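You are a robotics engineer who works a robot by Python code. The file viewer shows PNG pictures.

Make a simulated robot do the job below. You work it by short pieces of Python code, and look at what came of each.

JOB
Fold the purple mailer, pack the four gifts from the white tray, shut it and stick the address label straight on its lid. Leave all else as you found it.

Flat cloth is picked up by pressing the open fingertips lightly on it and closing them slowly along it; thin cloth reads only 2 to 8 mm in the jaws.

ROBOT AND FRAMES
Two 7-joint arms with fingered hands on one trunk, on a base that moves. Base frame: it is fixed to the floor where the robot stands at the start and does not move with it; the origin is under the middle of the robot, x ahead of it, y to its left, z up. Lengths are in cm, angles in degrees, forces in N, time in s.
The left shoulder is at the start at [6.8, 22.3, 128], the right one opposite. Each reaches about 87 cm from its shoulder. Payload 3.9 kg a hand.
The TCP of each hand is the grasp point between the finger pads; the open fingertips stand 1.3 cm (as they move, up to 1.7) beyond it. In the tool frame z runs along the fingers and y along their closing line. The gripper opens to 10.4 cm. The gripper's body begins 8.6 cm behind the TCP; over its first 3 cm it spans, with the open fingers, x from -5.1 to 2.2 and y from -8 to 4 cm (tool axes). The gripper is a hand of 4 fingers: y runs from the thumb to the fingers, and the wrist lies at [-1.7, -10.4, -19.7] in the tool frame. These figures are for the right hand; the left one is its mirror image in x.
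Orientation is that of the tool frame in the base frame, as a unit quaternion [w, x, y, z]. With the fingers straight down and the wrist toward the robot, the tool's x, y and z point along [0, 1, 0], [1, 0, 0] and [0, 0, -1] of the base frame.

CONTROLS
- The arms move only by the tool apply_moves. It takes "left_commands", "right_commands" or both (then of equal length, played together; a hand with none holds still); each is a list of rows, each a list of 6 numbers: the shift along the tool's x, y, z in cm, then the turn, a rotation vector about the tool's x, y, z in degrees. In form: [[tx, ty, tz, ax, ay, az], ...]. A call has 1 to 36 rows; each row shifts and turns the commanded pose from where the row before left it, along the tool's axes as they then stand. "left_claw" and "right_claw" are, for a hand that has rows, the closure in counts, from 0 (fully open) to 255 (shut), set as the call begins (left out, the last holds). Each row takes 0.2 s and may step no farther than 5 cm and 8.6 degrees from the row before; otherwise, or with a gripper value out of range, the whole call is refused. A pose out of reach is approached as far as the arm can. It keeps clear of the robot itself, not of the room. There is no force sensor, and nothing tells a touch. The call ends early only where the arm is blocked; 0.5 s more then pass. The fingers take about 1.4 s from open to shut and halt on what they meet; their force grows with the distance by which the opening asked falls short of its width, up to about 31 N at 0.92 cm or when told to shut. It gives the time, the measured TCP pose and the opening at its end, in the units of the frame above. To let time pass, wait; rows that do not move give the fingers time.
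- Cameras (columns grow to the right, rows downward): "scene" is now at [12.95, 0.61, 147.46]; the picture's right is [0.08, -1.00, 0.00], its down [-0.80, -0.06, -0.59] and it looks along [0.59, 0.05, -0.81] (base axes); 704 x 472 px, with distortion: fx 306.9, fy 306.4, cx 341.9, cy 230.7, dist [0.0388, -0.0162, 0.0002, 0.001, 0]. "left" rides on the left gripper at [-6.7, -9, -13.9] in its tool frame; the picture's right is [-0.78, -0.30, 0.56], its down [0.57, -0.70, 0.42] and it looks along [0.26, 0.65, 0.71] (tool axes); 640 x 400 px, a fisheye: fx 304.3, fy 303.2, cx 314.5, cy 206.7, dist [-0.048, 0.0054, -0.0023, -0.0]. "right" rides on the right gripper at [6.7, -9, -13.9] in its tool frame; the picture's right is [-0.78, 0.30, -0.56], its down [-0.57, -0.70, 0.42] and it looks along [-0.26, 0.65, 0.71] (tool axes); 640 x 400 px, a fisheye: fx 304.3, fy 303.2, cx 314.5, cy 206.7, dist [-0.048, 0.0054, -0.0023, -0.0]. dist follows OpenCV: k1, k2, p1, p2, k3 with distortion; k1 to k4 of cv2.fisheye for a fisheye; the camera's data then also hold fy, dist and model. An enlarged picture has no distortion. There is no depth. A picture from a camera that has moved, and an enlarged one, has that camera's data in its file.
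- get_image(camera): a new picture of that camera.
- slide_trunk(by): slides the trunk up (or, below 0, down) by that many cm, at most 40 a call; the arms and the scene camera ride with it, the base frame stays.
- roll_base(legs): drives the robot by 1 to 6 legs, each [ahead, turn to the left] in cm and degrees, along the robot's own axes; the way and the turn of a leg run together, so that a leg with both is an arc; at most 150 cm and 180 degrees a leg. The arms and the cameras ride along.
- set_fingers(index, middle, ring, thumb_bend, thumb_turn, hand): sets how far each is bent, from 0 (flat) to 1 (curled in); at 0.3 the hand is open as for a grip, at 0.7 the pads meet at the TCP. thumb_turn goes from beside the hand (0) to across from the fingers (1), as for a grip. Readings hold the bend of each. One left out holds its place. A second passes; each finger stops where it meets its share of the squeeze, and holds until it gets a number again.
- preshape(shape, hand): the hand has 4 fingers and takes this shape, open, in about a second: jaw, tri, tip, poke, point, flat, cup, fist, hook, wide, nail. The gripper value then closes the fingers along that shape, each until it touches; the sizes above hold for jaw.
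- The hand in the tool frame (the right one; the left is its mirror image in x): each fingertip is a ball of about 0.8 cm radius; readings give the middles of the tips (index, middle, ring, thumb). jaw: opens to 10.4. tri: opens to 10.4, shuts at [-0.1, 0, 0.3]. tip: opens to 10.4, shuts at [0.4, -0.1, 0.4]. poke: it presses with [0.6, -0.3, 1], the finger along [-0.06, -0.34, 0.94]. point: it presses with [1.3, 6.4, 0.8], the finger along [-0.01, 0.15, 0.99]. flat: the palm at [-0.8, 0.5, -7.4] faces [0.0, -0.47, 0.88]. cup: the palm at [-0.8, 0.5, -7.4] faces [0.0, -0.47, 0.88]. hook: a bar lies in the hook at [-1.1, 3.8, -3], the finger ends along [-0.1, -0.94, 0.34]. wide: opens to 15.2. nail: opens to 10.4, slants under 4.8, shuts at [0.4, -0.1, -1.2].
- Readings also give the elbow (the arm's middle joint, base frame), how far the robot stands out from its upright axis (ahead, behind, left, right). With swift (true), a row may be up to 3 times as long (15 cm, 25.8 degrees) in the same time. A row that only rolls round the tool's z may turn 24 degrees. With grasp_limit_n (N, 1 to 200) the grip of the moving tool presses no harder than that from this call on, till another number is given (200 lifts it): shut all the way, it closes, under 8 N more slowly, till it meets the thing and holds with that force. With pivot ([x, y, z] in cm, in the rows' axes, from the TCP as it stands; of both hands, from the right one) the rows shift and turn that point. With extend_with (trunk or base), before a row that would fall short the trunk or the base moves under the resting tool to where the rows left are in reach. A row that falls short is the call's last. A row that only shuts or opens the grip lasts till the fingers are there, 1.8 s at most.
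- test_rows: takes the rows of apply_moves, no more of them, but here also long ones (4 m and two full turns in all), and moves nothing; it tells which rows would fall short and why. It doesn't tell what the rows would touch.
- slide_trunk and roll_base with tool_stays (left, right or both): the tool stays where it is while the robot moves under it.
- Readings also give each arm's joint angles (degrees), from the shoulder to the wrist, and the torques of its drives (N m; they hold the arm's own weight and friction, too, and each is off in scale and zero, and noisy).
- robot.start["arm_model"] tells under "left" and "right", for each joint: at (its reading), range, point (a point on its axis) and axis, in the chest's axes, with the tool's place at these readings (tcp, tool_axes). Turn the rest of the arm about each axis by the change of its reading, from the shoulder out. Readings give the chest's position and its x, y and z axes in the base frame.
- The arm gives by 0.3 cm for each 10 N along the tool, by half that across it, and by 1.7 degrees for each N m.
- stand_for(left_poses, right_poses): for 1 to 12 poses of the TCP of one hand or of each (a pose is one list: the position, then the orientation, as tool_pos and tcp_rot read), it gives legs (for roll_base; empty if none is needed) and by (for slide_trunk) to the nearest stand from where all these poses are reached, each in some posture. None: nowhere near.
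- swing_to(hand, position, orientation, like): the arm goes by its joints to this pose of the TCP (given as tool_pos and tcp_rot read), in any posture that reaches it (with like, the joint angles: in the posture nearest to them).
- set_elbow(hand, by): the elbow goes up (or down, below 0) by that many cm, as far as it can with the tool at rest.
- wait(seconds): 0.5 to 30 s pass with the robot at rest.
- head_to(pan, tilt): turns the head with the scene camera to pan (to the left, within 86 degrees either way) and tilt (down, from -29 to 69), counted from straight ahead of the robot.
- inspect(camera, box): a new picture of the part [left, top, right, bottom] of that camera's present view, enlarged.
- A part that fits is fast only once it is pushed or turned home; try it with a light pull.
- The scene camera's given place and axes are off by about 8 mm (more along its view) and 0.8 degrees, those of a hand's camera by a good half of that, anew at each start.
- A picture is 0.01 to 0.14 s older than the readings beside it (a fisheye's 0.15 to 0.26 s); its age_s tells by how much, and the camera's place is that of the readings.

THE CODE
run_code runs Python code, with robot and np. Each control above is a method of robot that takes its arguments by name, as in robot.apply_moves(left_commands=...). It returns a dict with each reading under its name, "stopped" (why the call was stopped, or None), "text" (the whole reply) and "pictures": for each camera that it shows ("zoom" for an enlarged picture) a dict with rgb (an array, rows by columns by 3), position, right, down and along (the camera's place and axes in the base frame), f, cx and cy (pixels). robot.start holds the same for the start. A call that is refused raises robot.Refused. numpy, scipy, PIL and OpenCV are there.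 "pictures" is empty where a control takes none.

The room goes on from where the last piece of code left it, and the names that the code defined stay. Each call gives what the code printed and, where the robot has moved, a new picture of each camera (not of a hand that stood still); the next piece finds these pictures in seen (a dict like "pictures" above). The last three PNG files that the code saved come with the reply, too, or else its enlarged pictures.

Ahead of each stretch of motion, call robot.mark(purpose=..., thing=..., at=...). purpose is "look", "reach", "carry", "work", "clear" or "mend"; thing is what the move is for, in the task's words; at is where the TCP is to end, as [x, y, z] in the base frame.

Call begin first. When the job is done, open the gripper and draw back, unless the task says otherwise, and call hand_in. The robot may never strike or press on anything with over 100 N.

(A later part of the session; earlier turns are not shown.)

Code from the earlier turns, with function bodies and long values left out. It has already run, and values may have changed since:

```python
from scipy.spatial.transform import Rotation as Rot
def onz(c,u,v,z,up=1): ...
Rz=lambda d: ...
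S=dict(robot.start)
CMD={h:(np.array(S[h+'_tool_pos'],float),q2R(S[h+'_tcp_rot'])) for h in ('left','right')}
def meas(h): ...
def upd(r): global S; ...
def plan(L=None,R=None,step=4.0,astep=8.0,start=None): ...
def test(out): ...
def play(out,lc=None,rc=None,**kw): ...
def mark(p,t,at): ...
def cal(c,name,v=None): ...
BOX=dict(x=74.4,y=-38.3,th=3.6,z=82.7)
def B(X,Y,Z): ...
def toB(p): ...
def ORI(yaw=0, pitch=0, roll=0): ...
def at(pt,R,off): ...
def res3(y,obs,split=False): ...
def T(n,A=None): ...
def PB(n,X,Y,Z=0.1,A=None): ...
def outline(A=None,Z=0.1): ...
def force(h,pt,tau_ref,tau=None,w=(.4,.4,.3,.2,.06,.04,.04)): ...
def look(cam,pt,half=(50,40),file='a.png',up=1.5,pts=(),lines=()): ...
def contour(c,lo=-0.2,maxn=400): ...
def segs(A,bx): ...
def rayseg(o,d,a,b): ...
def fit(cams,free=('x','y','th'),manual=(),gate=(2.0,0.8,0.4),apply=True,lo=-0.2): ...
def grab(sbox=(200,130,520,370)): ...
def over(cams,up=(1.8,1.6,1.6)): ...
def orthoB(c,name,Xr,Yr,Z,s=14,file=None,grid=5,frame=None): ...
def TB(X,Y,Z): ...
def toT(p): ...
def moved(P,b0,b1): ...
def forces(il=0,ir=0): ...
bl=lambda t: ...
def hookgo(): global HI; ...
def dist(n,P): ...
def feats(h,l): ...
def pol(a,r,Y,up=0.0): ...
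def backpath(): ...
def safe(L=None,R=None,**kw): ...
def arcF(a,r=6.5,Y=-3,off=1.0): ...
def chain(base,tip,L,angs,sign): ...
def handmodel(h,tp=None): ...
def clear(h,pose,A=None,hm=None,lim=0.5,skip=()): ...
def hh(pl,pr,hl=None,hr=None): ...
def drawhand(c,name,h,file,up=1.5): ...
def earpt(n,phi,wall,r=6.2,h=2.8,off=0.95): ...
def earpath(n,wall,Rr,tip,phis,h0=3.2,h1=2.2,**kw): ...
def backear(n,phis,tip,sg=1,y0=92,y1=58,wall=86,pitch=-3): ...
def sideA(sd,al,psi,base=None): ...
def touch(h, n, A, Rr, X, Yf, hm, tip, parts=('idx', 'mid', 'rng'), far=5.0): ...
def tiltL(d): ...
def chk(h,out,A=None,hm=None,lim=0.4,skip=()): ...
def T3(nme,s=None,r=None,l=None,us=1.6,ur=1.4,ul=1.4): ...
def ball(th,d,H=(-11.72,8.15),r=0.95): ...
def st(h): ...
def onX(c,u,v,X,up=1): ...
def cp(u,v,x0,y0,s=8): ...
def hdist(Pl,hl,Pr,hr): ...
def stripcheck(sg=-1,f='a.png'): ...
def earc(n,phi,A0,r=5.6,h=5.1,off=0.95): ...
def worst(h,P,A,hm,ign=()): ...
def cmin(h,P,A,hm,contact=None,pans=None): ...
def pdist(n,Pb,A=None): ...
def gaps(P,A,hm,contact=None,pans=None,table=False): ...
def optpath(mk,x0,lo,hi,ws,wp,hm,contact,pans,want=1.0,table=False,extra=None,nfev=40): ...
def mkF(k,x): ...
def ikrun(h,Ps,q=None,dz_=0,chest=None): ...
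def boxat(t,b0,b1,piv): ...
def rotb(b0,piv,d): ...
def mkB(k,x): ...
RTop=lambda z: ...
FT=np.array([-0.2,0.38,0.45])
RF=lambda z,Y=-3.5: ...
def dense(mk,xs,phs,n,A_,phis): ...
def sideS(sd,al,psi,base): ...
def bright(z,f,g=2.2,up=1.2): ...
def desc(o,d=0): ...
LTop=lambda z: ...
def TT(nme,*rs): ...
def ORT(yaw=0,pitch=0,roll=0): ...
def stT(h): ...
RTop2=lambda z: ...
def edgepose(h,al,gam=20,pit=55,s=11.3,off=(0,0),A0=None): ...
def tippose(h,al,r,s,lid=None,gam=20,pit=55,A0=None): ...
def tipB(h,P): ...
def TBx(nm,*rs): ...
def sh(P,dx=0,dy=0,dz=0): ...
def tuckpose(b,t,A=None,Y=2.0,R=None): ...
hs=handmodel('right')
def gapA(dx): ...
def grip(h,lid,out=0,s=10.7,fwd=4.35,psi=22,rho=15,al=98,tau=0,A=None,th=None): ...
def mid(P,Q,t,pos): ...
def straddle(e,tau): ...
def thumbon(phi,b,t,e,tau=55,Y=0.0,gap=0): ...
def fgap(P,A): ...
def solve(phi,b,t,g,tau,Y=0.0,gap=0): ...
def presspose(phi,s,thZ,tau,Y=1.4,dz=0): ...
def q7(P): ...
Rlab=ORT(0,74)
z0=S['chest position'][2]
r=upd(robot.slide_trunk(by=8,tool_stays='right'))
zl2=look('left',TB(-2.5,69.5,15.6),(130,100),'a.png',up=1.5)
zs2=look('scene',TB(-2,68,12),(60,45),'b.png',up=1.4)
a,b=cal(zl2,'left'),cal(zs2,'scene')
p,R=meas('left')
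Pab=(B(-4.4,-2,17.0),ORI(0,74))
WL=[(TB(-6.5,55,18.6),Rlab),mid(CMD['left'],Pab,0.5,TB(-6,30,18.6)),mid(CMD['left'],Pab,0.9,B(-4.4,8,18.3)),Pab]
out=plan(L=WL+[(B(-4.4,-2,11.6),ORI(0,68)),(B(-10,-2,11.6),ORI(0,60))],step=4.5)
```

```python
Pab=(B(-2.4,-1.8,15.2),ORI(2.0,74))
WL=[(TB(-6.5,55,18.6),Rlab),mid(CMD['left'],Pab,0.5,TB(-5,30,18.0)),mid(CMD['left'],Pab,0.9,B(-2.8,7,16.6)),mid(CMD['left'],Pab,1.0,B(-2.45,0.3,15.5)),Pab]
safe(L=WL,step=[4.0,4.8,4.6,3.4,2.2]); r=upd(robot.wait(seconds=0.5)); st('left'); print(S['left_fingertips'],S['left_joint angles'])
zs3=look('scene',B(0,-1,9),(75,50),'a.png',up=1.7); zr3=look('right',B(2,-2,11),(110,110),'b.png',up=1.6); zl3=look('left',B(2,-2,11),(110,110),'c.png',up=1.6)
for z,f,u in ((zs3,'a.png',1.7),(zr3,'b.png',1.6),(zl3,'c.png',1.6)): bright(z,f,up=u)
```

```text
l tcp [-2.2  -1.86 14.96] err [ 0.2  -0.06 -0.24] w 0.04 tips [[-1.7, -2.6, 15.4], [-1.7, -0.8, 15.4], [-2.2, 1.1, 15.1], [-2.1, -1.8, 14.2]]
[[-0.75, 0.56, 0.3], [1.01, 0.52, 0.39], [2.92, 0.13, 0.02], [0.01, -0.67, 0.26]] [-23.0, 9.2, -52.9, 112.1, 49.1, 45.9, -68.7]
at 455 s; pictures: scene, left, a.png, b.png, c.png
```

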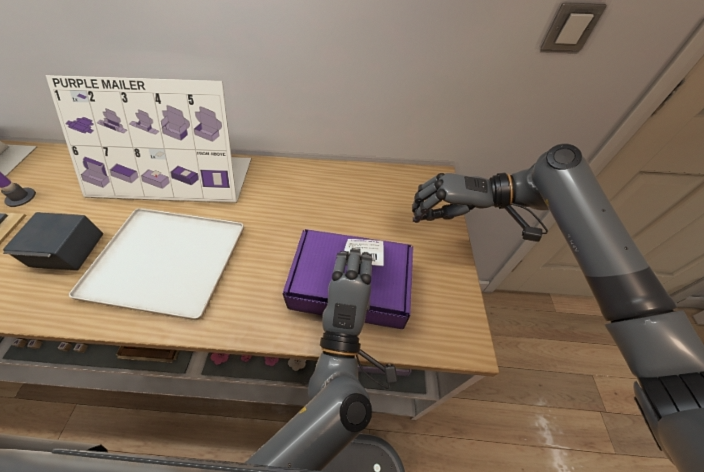

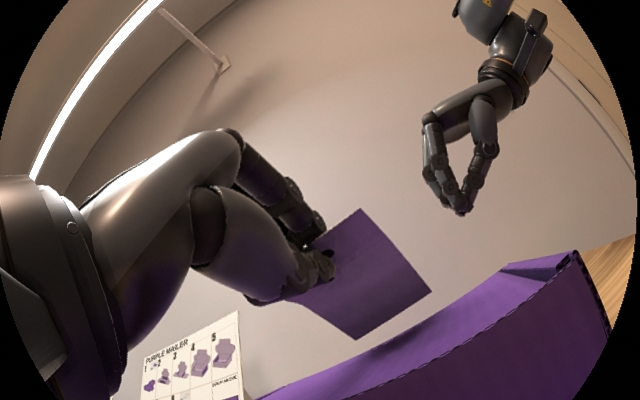

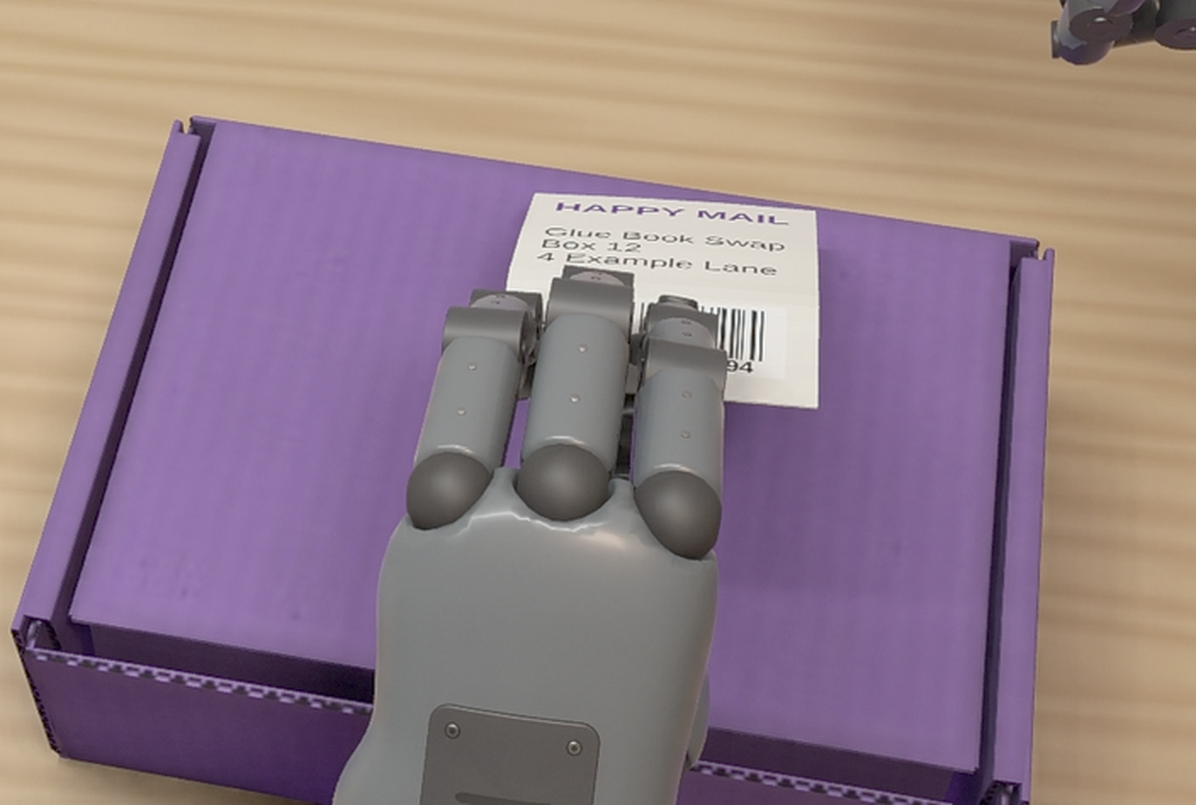

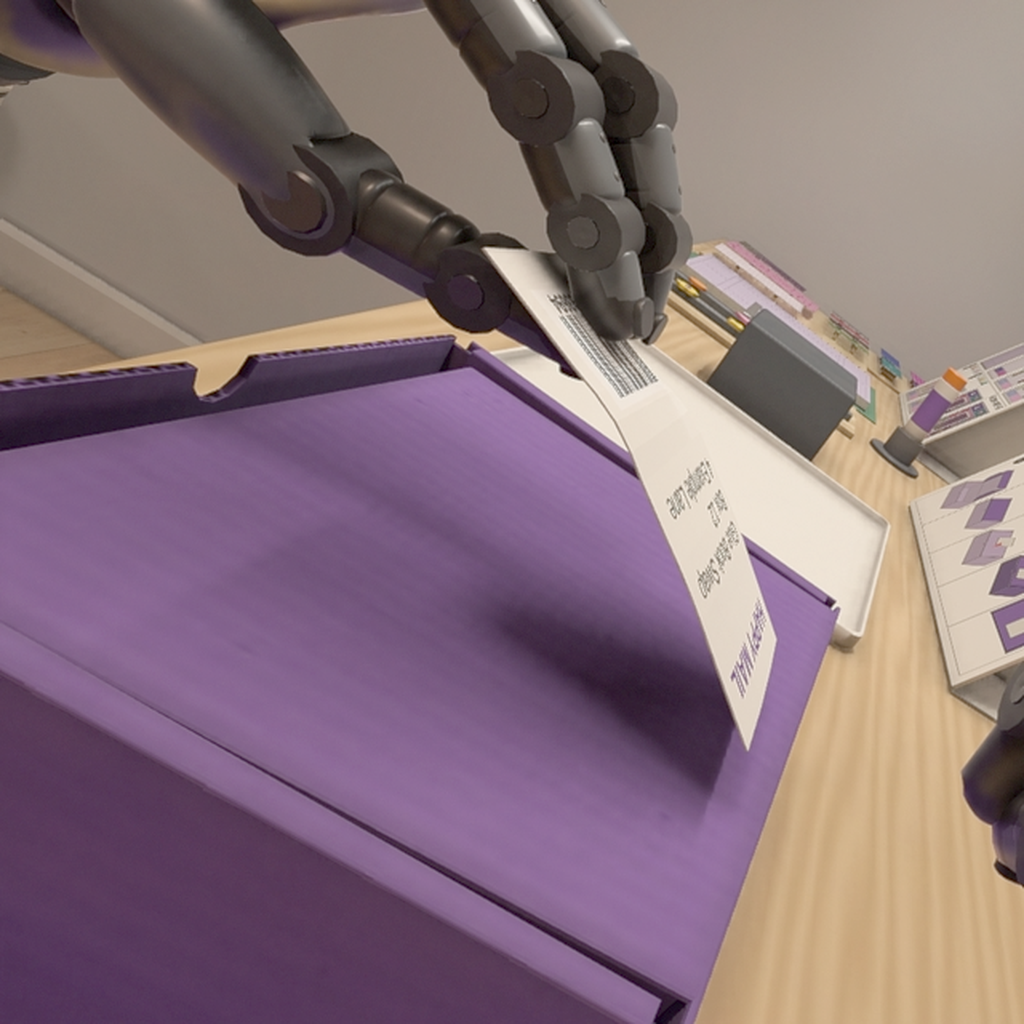

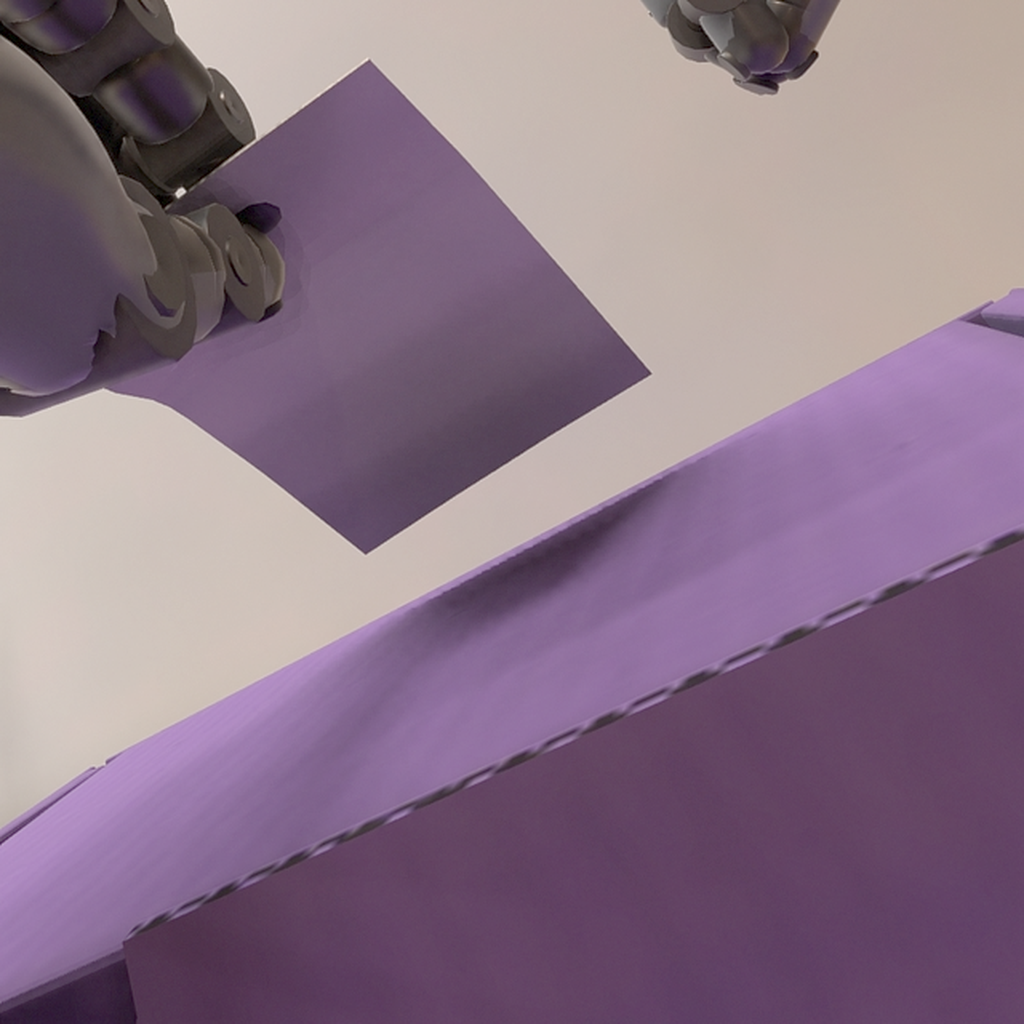

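```python
s_,r_,l_=cal(zs3,'scene'),cal(zr3,'right'),cal(zl3,'left')
fR=TBx('far R',(s_,816,211,1.7),(r_,749,751,1.6),(l_,652,373,1.6))
fL=TBx('far L',(s_,535,193,1.7),(r_,777,640,1.6),(l_,366,554,1.6))
nR=TBx('near R',(s_,818,408,1.7),(r_,481,246,1.6),(l_,370,60,1.6))
kR=TBx('kink R',(s_,818,294,1.7),(r_,606,408,1.6),(l_,463,157,1.6))
print('scene+right only'); TBx('far R',(s_,816,211,1.7),(r_,749,751,1.6)); TBx('far L',(s_,535,193,1.7),(r_,777,640,1.6))
print('scene+left only'); TBx('far R',(s_,816,211,1.7),(l_,652,373,1.6)); TBx('far L',(s_,535,193,1.7),(l_,366,554,1.6))
for n,u,z in (('lid rear L',(215,120),7.95),('lid rear R',(1011,239),7.95),('lid front L',(72,619),7.6),('lid front R',(979,770),7.6)):
    print(n,np.round(toB(onz(s_,*u,82+z,1.7)),2))
TBx('lid front L',(s_,72,619,1.7),(r_,469,367,1.6))
e=toB(fL)-toB(fR); print('far edge yaw',np.degrees(np.arctan2(-e[0],e[1])),'roll',np.degrees(np.arctan2(e[2],e[1])),np.linalg.norm(e))
e=toB(fR)-toB(nR); print('side yaw',np.degrees(np.arctan2(e[1],e[0])),np.linalg.norm(toB(fR)-toB(kR)),np.linalg.norm(toB(kR)-toB(nR)))
```

```text
far R [ 6.61 -5.69 10.  ] [0.15, 0.11, 0.12]
far L [6.15 1.87 9.57] [0.13, 0.12, 0.12]
near R [-3.1  -5.94 15.72] [0.12, 0.08, 0.07]
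kink R [ 0.45 -5.78 14.63] [0.18, 0.16, 0.09]
scene+right only
far R [ 6.62 -5.76  9.96] [0.11, 0.11]
far L [6.19 1.84 9.49] [0.1, 0.1]
scene+left only
far R [ 6.39 -5.69 10.06] [0.08, 0.08]
far L [5.93 1.83 9.67] [0.03, 0.03]
lid rear L [ 8.1  11.4   7.95]
lid rear R [  7.95 -11.3    7.95]
lid front L [-7.56 11.29  7.6 ]
lid front R [ -7.58 -11.26   7.6 ]
lid front L [-7.46 11.34  7.59] [0.1, 0.1]
far edge yaw 3.4398083824814116 roll -3.2076169918860544 7.581754242814504
side yaw 1.5250984600415167 7.706292031449826 3.7161834570439676
at 455 s; pictures: none, as the robot has not moved
```

```python
p,R=meas('left'); a=(fL-fR)/np.linalg.norm(fL-fR); yb=Rz(BOX['th']-0.1)@np.array([0,1,0.])
ax=np.cross(a,yb); Q=Rot.from_rotvec(ax/np.linalg.norm(ax)*np.arcsin(np.linalg.norm(ax))).as_matrix()
fc=(fL+fR)/2; errp=p-CMD['left'][0]
Rn=Q@CMD['left'][1]
def labpose(farpt): return (farpt-Q@(fc-p)-errp,Rn)
P1=labpose(B(5.95,-1.95,8.55)); print(np.round(toB(P1[0]),2))
hLp=handmodel('left'); print(clear('left',P1,None,hLp,2.0))
safe(L=[P1],step=0.7,astep=2); st('left')
zs3=look('scene',B(0,-1,9),(75,50),'a.png',up=1.7); zr3=look('right',B(2,-2,11),(110,110),'b.png',up=1.6); zl3=look('left',B(2,-2,11),(110,110),'c.png',up=1.6)
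for z,f,u in ((zs3,'a.png',1.7),(zr3,'b.png',1.6),(zl3,'c.png',1.6)): bright(z,f,up=u)
```

```text
[-2.82 -1.6  13.97]
{}
l tcp [-2.66 -1.61 13.8 ] err [ 0.16 -0.01 -0.17] w 0.04 tips [[-2.2, -2.4, 14.2], [-2.1, -0.6, 14.2], [-2.5, 1.3, 14.1], [-2.6, -1.6, 13.1]]
at 456 s; pictures: scene, left, a.png, b.png, c.png
```

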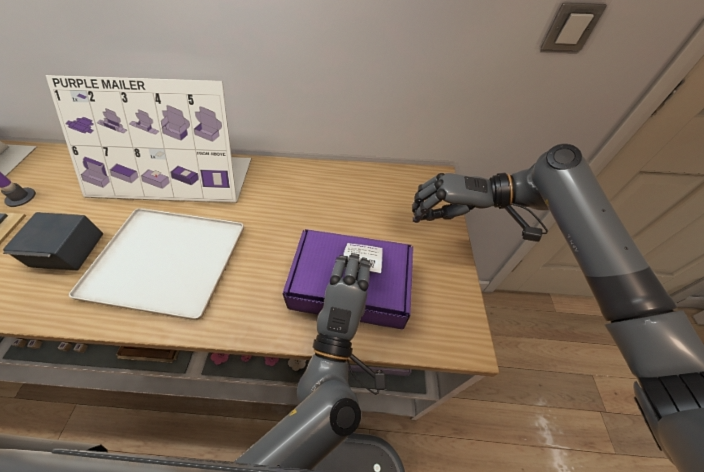

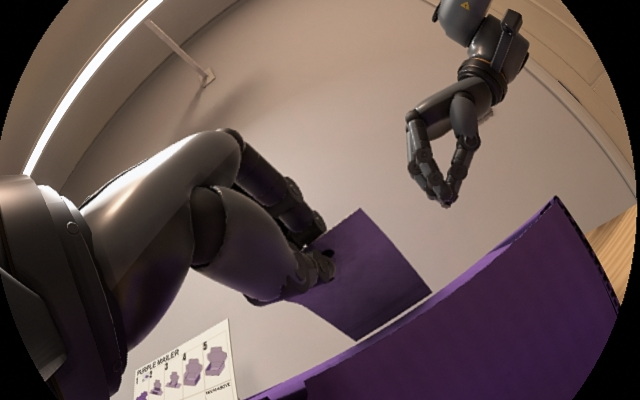

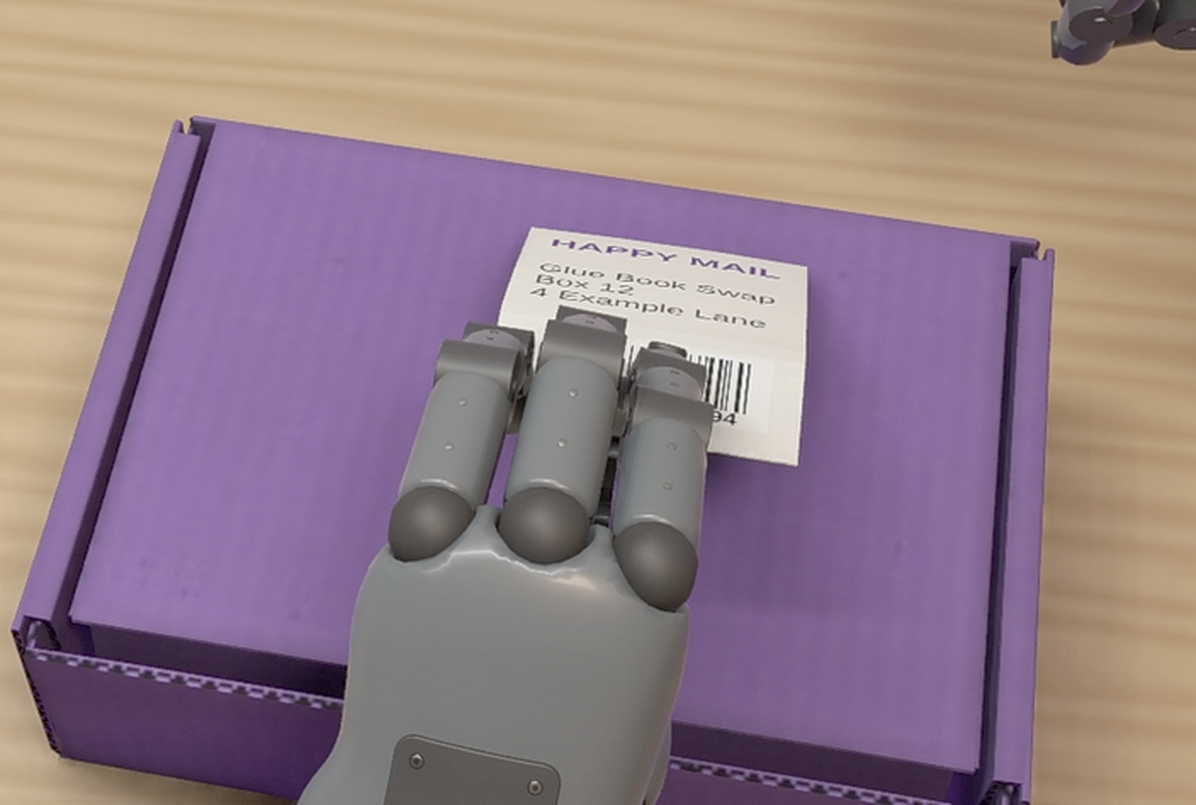

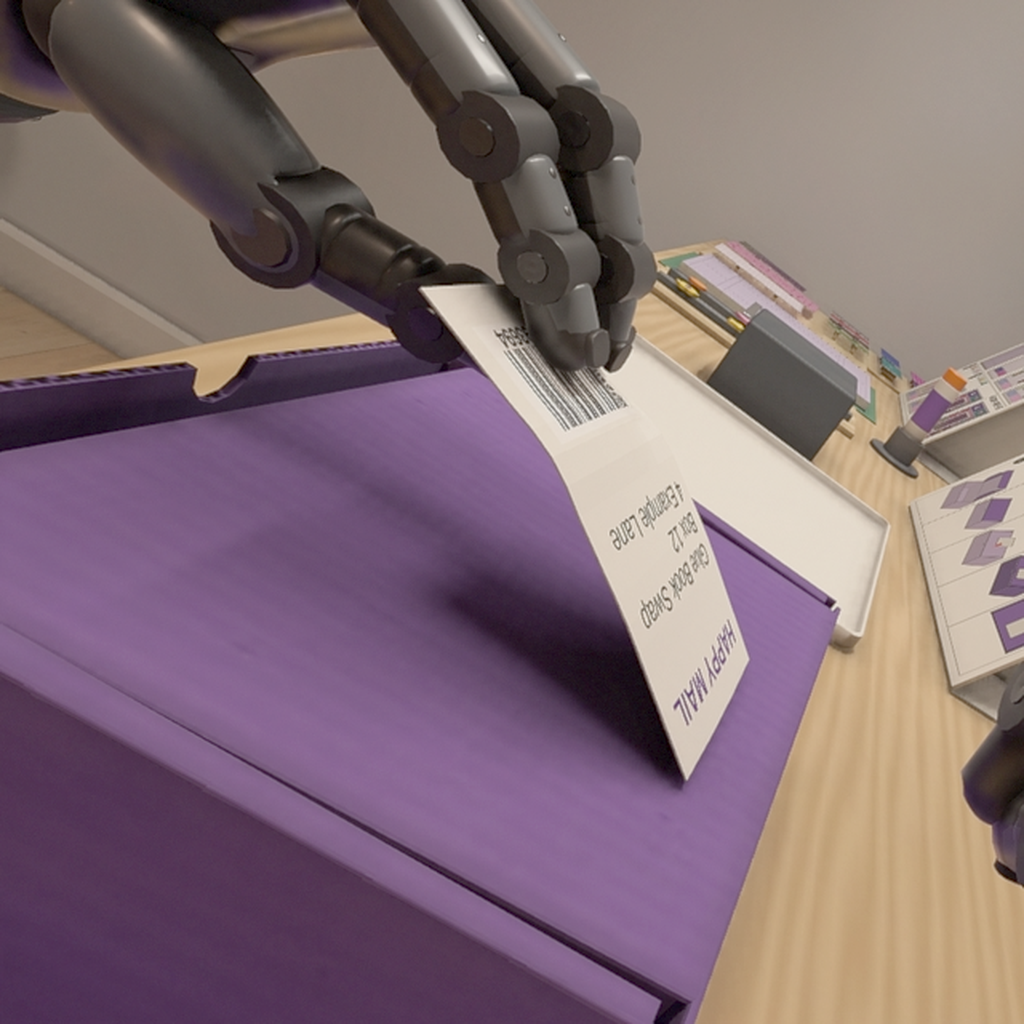

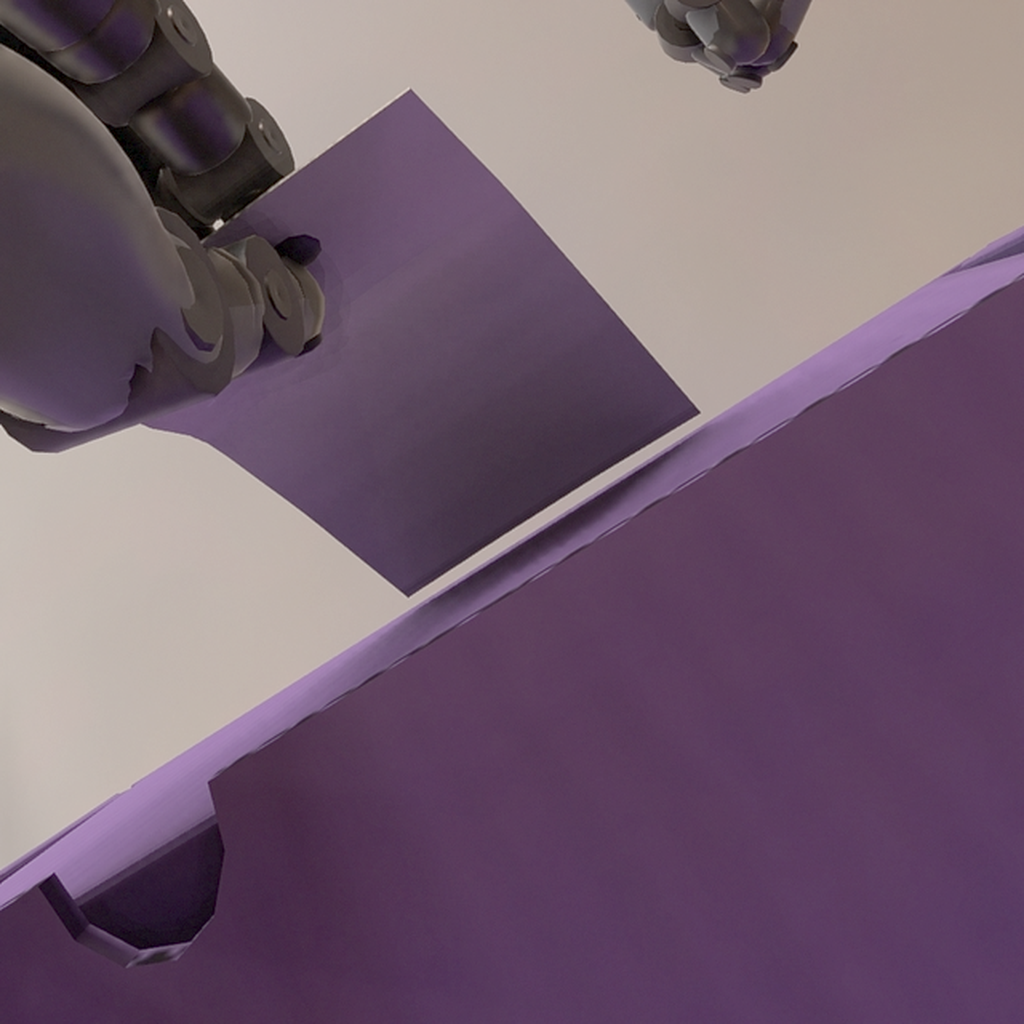

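```python
s_,r_,l_=cal(zs3,'scene'),cal(zr3,'right'),cal(zl3,'left')
fR=TBx('far R',(s_,807,267,1.7),(r_,686,781,1.6),(l_,700,412,1.6))
fL=TBx('far L',(s_,531,227,1.7),(r_,749,659,1.6),(l_,409,597,1.6))
nR=TBx('near R',(s_,798,466,1.7),(r_,419,288,1.6),(l_,411,89,1.6))
e=toB(fL)-toB(fR); print('far edge yaw',np.degrees(np.arctan2(-e[0],e[1])),'roll',np.degrees(np.arctan2(e[2],e[1])))
e=toB(fR)-toB(nR); print('side yaw',np.degrees(np.arctan2(e[1],e[0])))
PINCH=np.array([0,0,0.35]); P1=CMD['left']; pin0=toB(P1[0]+P1[1]@PINCH); print('pinch cmd',pin0)
Yb=Rz(BOX['th'])@np.array([0,1,0.])
def laid(dx,dz,dp): return at(B(*(pin0+[dx,0,dz])),Rot.from_rotvec(Yb*np.radians(dp)).as_matrix()@P1[1],PINCH)
for dz,dp in ((-2.9,14),(-2.9,20),(-2.7,18),(-3.2,24)):
    P=laid(-0.85,dz,dp); print(dz,dp,np.round(toB(P[0]),1),clear('left',sh(P,0.16,0,-0.17),None,hLp,1.3),'|',clear('left',sh(P,-3,0,-0.17),None,hLp,1.0))
```

```text
far R [ 5.88 -5.76  8.47] [0.17, 0.17, 0.01]
far L [5.84 1.83 8.47] [0.16, 0.15, 0.03]
near R [-3.75 -5.8  14.3 ] [0.15, 0.16, 0.07]
far edge yaw 0.2722563006220403 roll 0.04868881953169354
side yaw 0.211221552817957
pinch cmd [-2.48 -1.61 13.88]
-2.9 14 [-3.6 -1.6 11.2] {'lid:th1': 1.2} | {}
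-2.9 20 [-3.6 -1.6 11.2] {} | {}
-2.7 18 [-3.6 -1.6 11.4] {} | {}
-3.2 24 [-3.6 -1.6 10.9] {'lid:th2': 1.2} | {}
at 456 s; pictures: none, as the robot has not moved
```

```python
RP=ORI(90,22)
N,Pm,rr=hs; low=(Pm@RP.T)[:,2]-rr-(RP@FT)[2]; print({n:round(float(min(l for l,m in zip(low,N) if m==n)),2) for n in ('idx3','mid3','rng3','th2','th1')})
WL=[laid(0.03,-0.55,0),laid(-0.52,-1.6,6),laid(-0.92,-2.95,15),None]
WR=[mid(CMD['right'],(0,RP),0.3,B(9,-11.3,15)),mid(CMD['right'],(0,RP),0.6,B(7.5,-9.0,14.5)),mid(CMD['right'],(0,RP),1,B(5.5,-5,13)),at(B(4.4,-1.9,10.6),RP,FT)]
out=plan(L=WL,R=WR,step=[2.0,1.6,2.4,2.2],astep=4.5); print(test(out)[:100],len(out['left'])); print([hh(a,b,hLp,hs)[0] for a,b in zip(out['left'],out['right'])])
mark('work','address label',out['left'][-1][0])
r=play(out); st('left'); st('right')
zs3=look('scene',B(0,-1,9),(75,50),'a.png',up=1.7); zr3=look('right',B(0,-2,9),(130,130),'b.png',up=1.6)
for z,f,u in ((zs3,'a.png',1.7),(zr3,'b.png',1.6)): bright(z,f,up=u)
```

```text
{'idx3': -0.87, 'mid3': -0.78, 'rng3': -0.41, 'th2': -0.87, 'th1': 0.07}
every row is in reach
left fingertips at the last pose, as now bent (base frame): [[70.6, -39.7, 93. 7
[11.8, 10.8, 9.7, 8.1, 6.6, 5.6, 4.8]
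l tcp [-3.47 -1.63 10.9 ] err [ 0.24 -0.03 -0.21] w 0.04 tips [[-2.8, -2.3, 11.2], [-2.8, -0.7, 11.2], [-3.3, 1.3, 11.1], [-3.6, -1.6, 10.2]]
r tcp [ 4.17 -2.17 10.86] err [-0.03  0.25 -0.01] w 0.0 tips [[3.5, -1.6, 10.7], [5.3, -1.8, 10.7], [7.2, -1.8, 11.0], [4.3, -2.1, 10.6]]
at 458 s; pictures: scene, right, left, a.png, b.png
```

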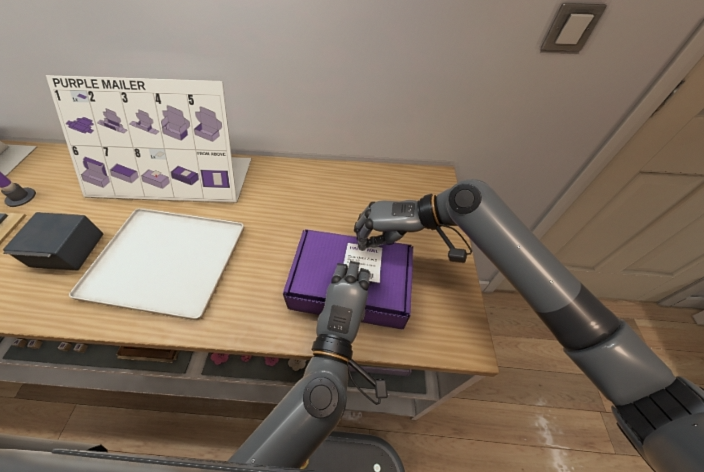

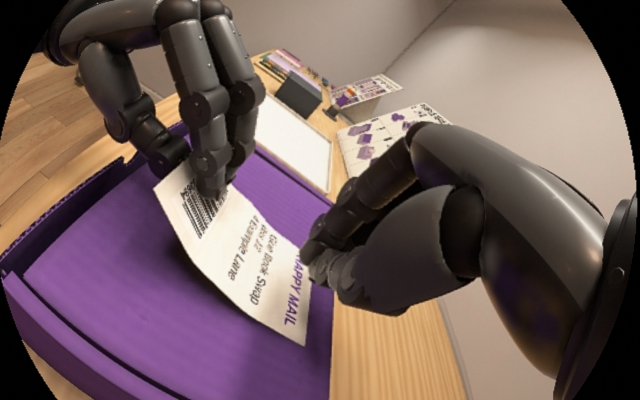

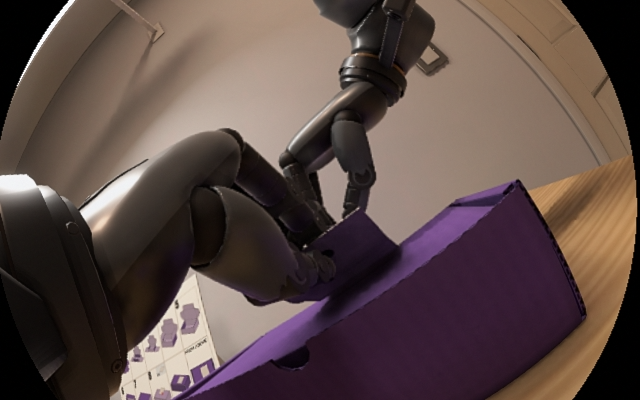

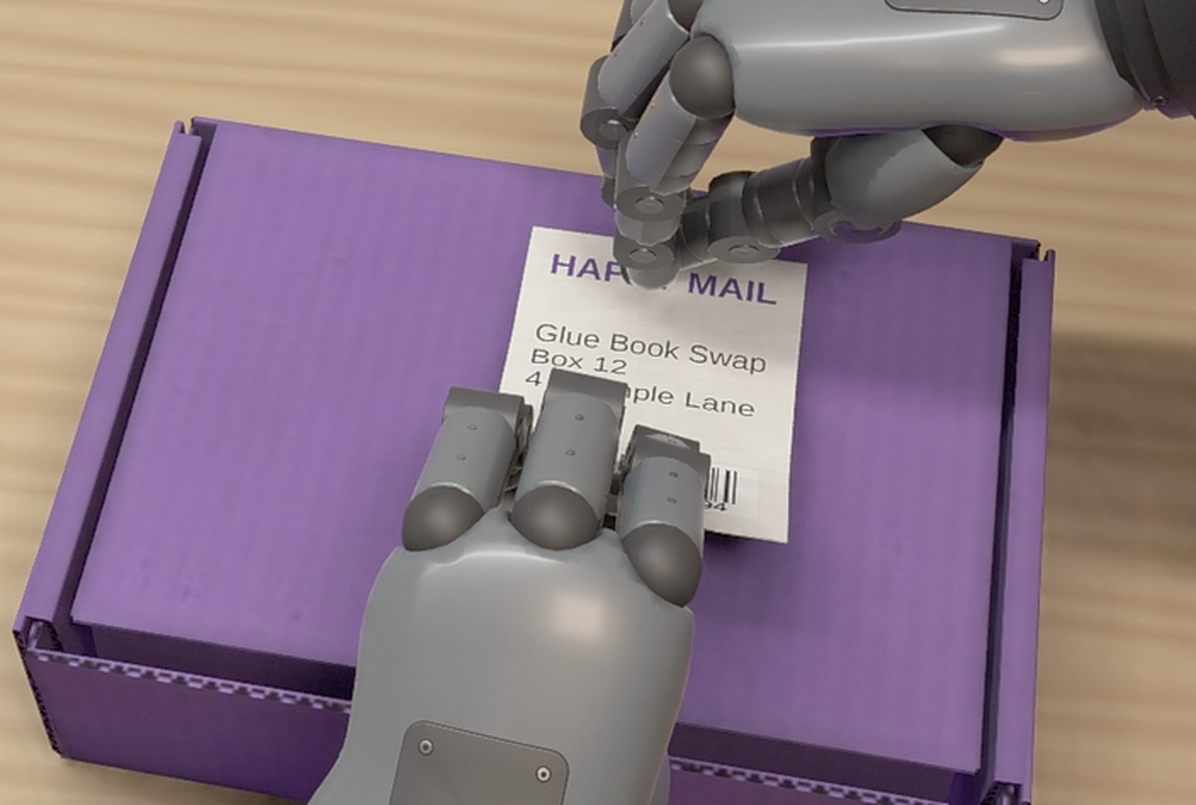

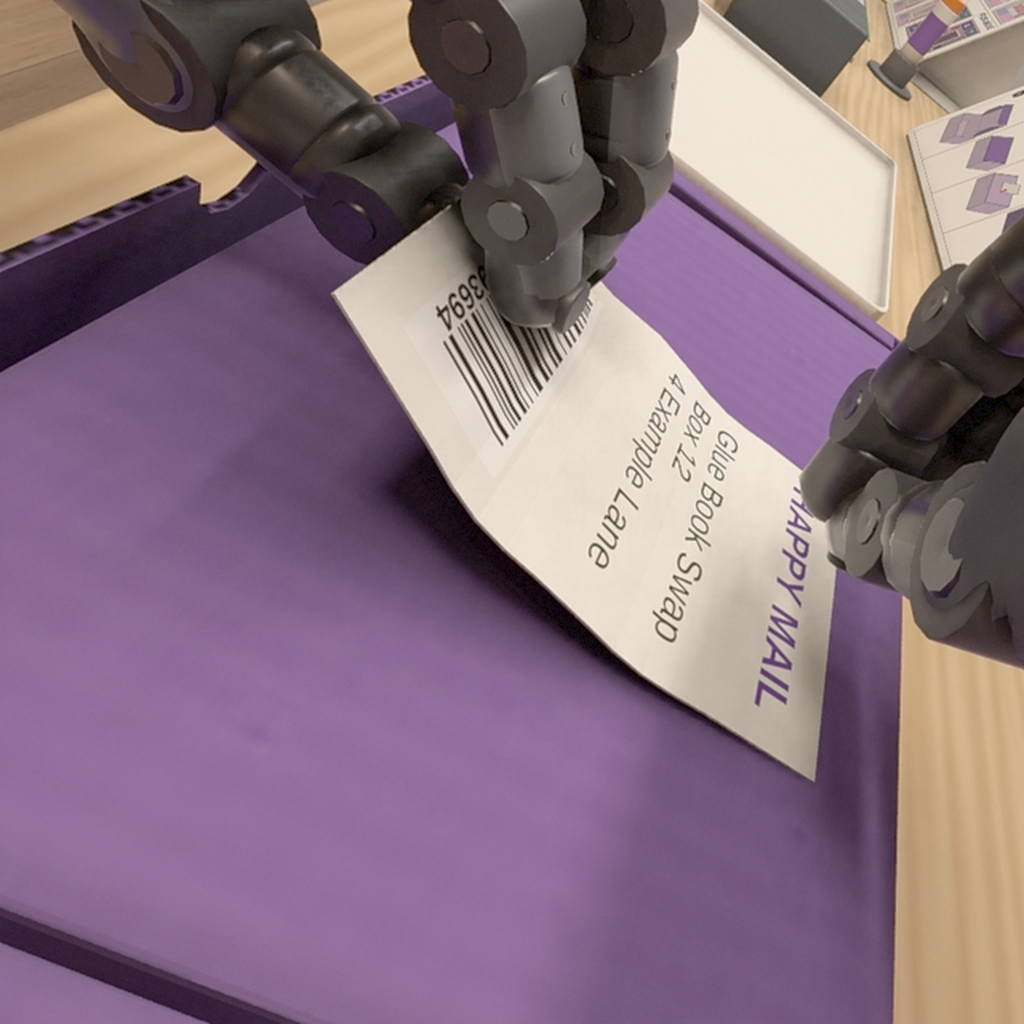

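```python
s_=cal(zs3,'scene'); print(np.round(toB(onz(s_,533,227,89.95,1.7)),2),np.round(toB(onz(s_,806,264,89.95,1.7)),2))
Pp=at(B(4.1,-2.1,8.25),RP,FT)
safe(R=[at(B(4.15,-2.1,9.3),RP,FT),Pp],step=[1.4,0.55]); st('right'); st('left')
zs3=look('scene',B(0,-1,9),(75,50),'a.png',up=1.7); zr3=look('right',B(0,-2,9),(130,130),'b.png',up=1.6)
for z,f,u in ((zs3,'a.png',1.7),(zr3,'b.png',1.6)): bright(z,f,up=u)
```

```text
[6.04 1.86 7.95] [ 6.14 -5.74  7.95]
r tcp [ 3.91 -2.52  9.06] err [0.01 0.1  0.54] w 0.0 tips [[3.3, -1.9, 8.9], [5.0, -2.1, 8.9], [7.0, -2.2, 9.2], [4.0, -2.5, 9.0]]
l tcp [-3.51 -1.68 10.92] err [ 0.2  -0.08 -0.19] w 0.04 tips [[-3.0, -2.4, 11.3], [-2.9, -0.7, 11.2], [-3.3, 1.2, 11.2], [-3.6, -1.6, 10.2]]
at 459 s; pictures: scene, right, a.png, b.png
```

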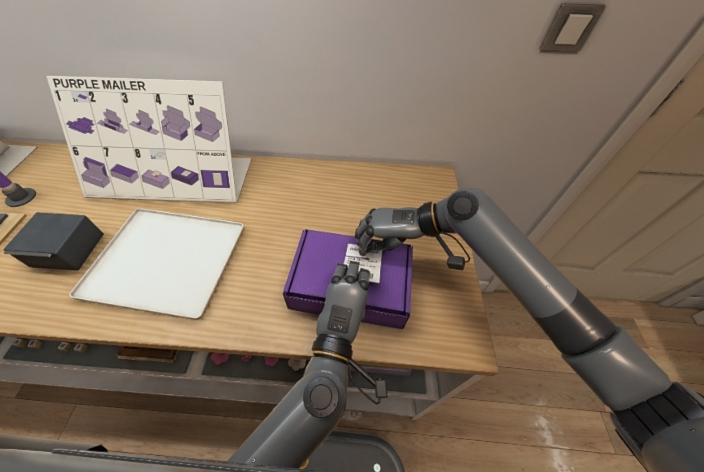

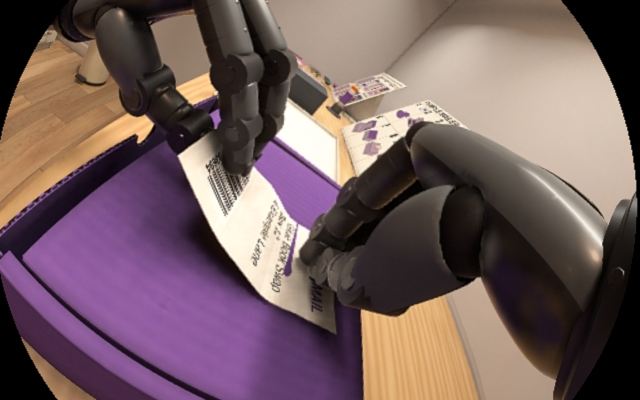

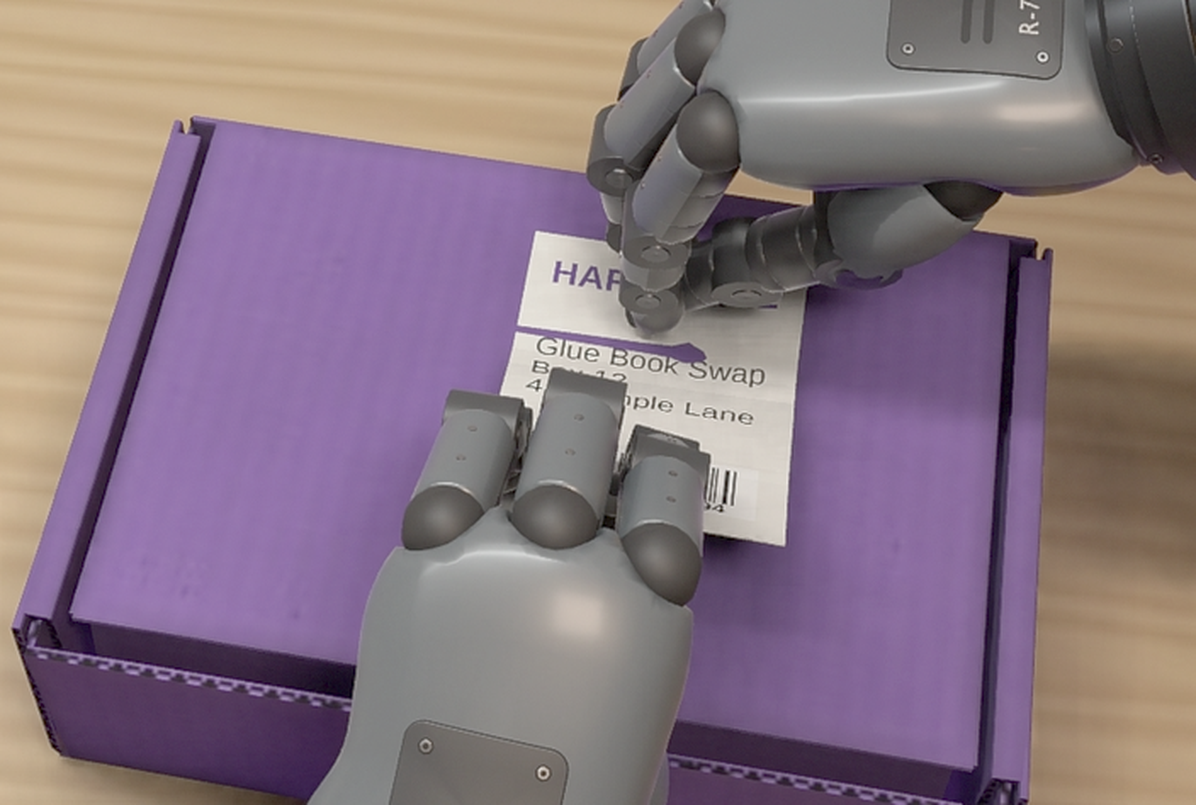

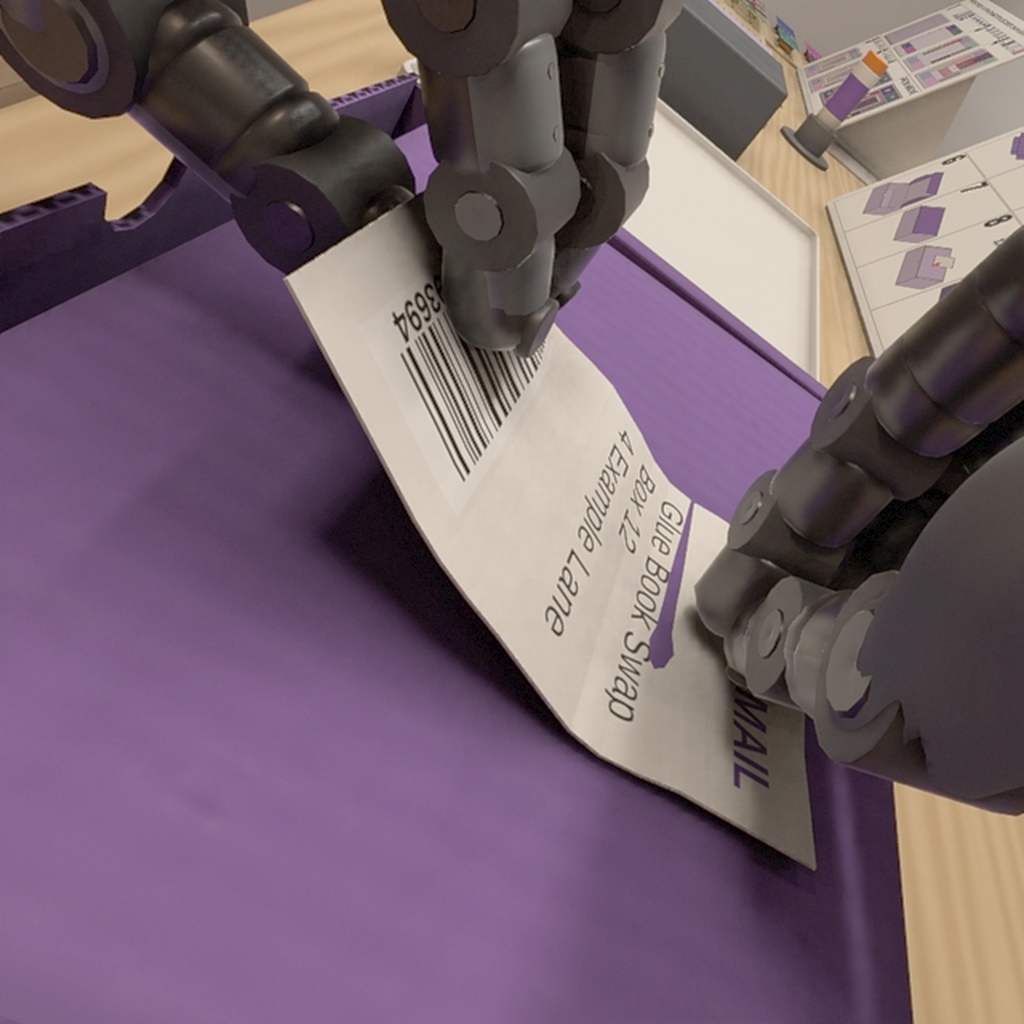

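```python
Pl=CMD['left']
J215=[[-0.85,1.65,0.4],[1.1,1.65,0.42],[3.1,1.65,0.02],[0,-1.68,0.3]]; h215=handmodel('left',J215)
Ls=[sh(Pl,0,0,0.1),sh(Pl,-0.1,0,0.25),sh(Pl,-0.7,0,0.3),sh(Pl,-1.7,0,0.3),sh(Pl,-2.8,0,0.5),sh(Pl,-4.0,0,1.1),sh(Pl,-5.0,0.6,2.4),sh(Pl,-5.5,2.5,4.0)]
chk('left',{'left':[sh(P,0.2,0,-0.2) for P in Ls]},None,h215,1.0); print(test({'left':Ls})[:120])
mark('clear','address label',Ls[-1][0])
r=play({'left':Ls},lc=215); st('left'); st('right')
zs3=look('scene',B(0,-1,9),(75,50),'a.png',up=1.7); zr3=look('right',B(0,-2,9),(130,130),'b.png',up=1.6)
for z,f,u in ((zs3,'a.png',1.7),(zr3,'b.png',1.6)): bright(z,f,up=u)
```

```text
l 0 {'lid:th1': 0.2, 'lid:th2': 0.3, 'tuck:th1': 0.6, 'tuck:th2': 0.7}
l 1 {'lid:th1': 0.4, 'lid:th2': 0.5, 'tuck:th1': 0.7, 'tuck:th2': 0.8}
l 2 {'F:th1': 1.0, 'lid:th1': 0.4, 'lid:th2': 0.5, 'tuck:th1': 0.6, 'tuck:th2': 0.6}
l 3 {'F:th1': 0.6, 'F:th2': 0.6, 'lid:th1': 0.6, 'lid:th2': 0.6, 'tuck:th1': 0.7, 'tuck:th2': 0.7}
l 4 {'F:th1': 0.7, 'F:th2': 0.8, 'lid:th2': 0.9}
every row is in reach
left fingertips at the last pose, as now bent (base frame): [[65.3, -37.0, 97.3], [65.4, -35.2, 97
l tcp [-9.07  0.75 14.92] err [ 0.14 -0.15 -0.19] w 1.66 tips [[-8.0, -0.3, 16.0], [-7.8, 1.8, 16.1], [-8.1, 3.8, 16.5], [-9.7, 0.9, 13.4]]
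r tcp [ 4.   -2.49  9.06] err [0.1  0.13 0.54] w 0.0 tips [[3.3, -1.8, 8.9], [5.1, -2.1, 8.9], [7.0, -2.1, 9.3], [4.1, -2.4, 9.1]]
at 462 s; pictures: scene, left, a.png, b.png
```

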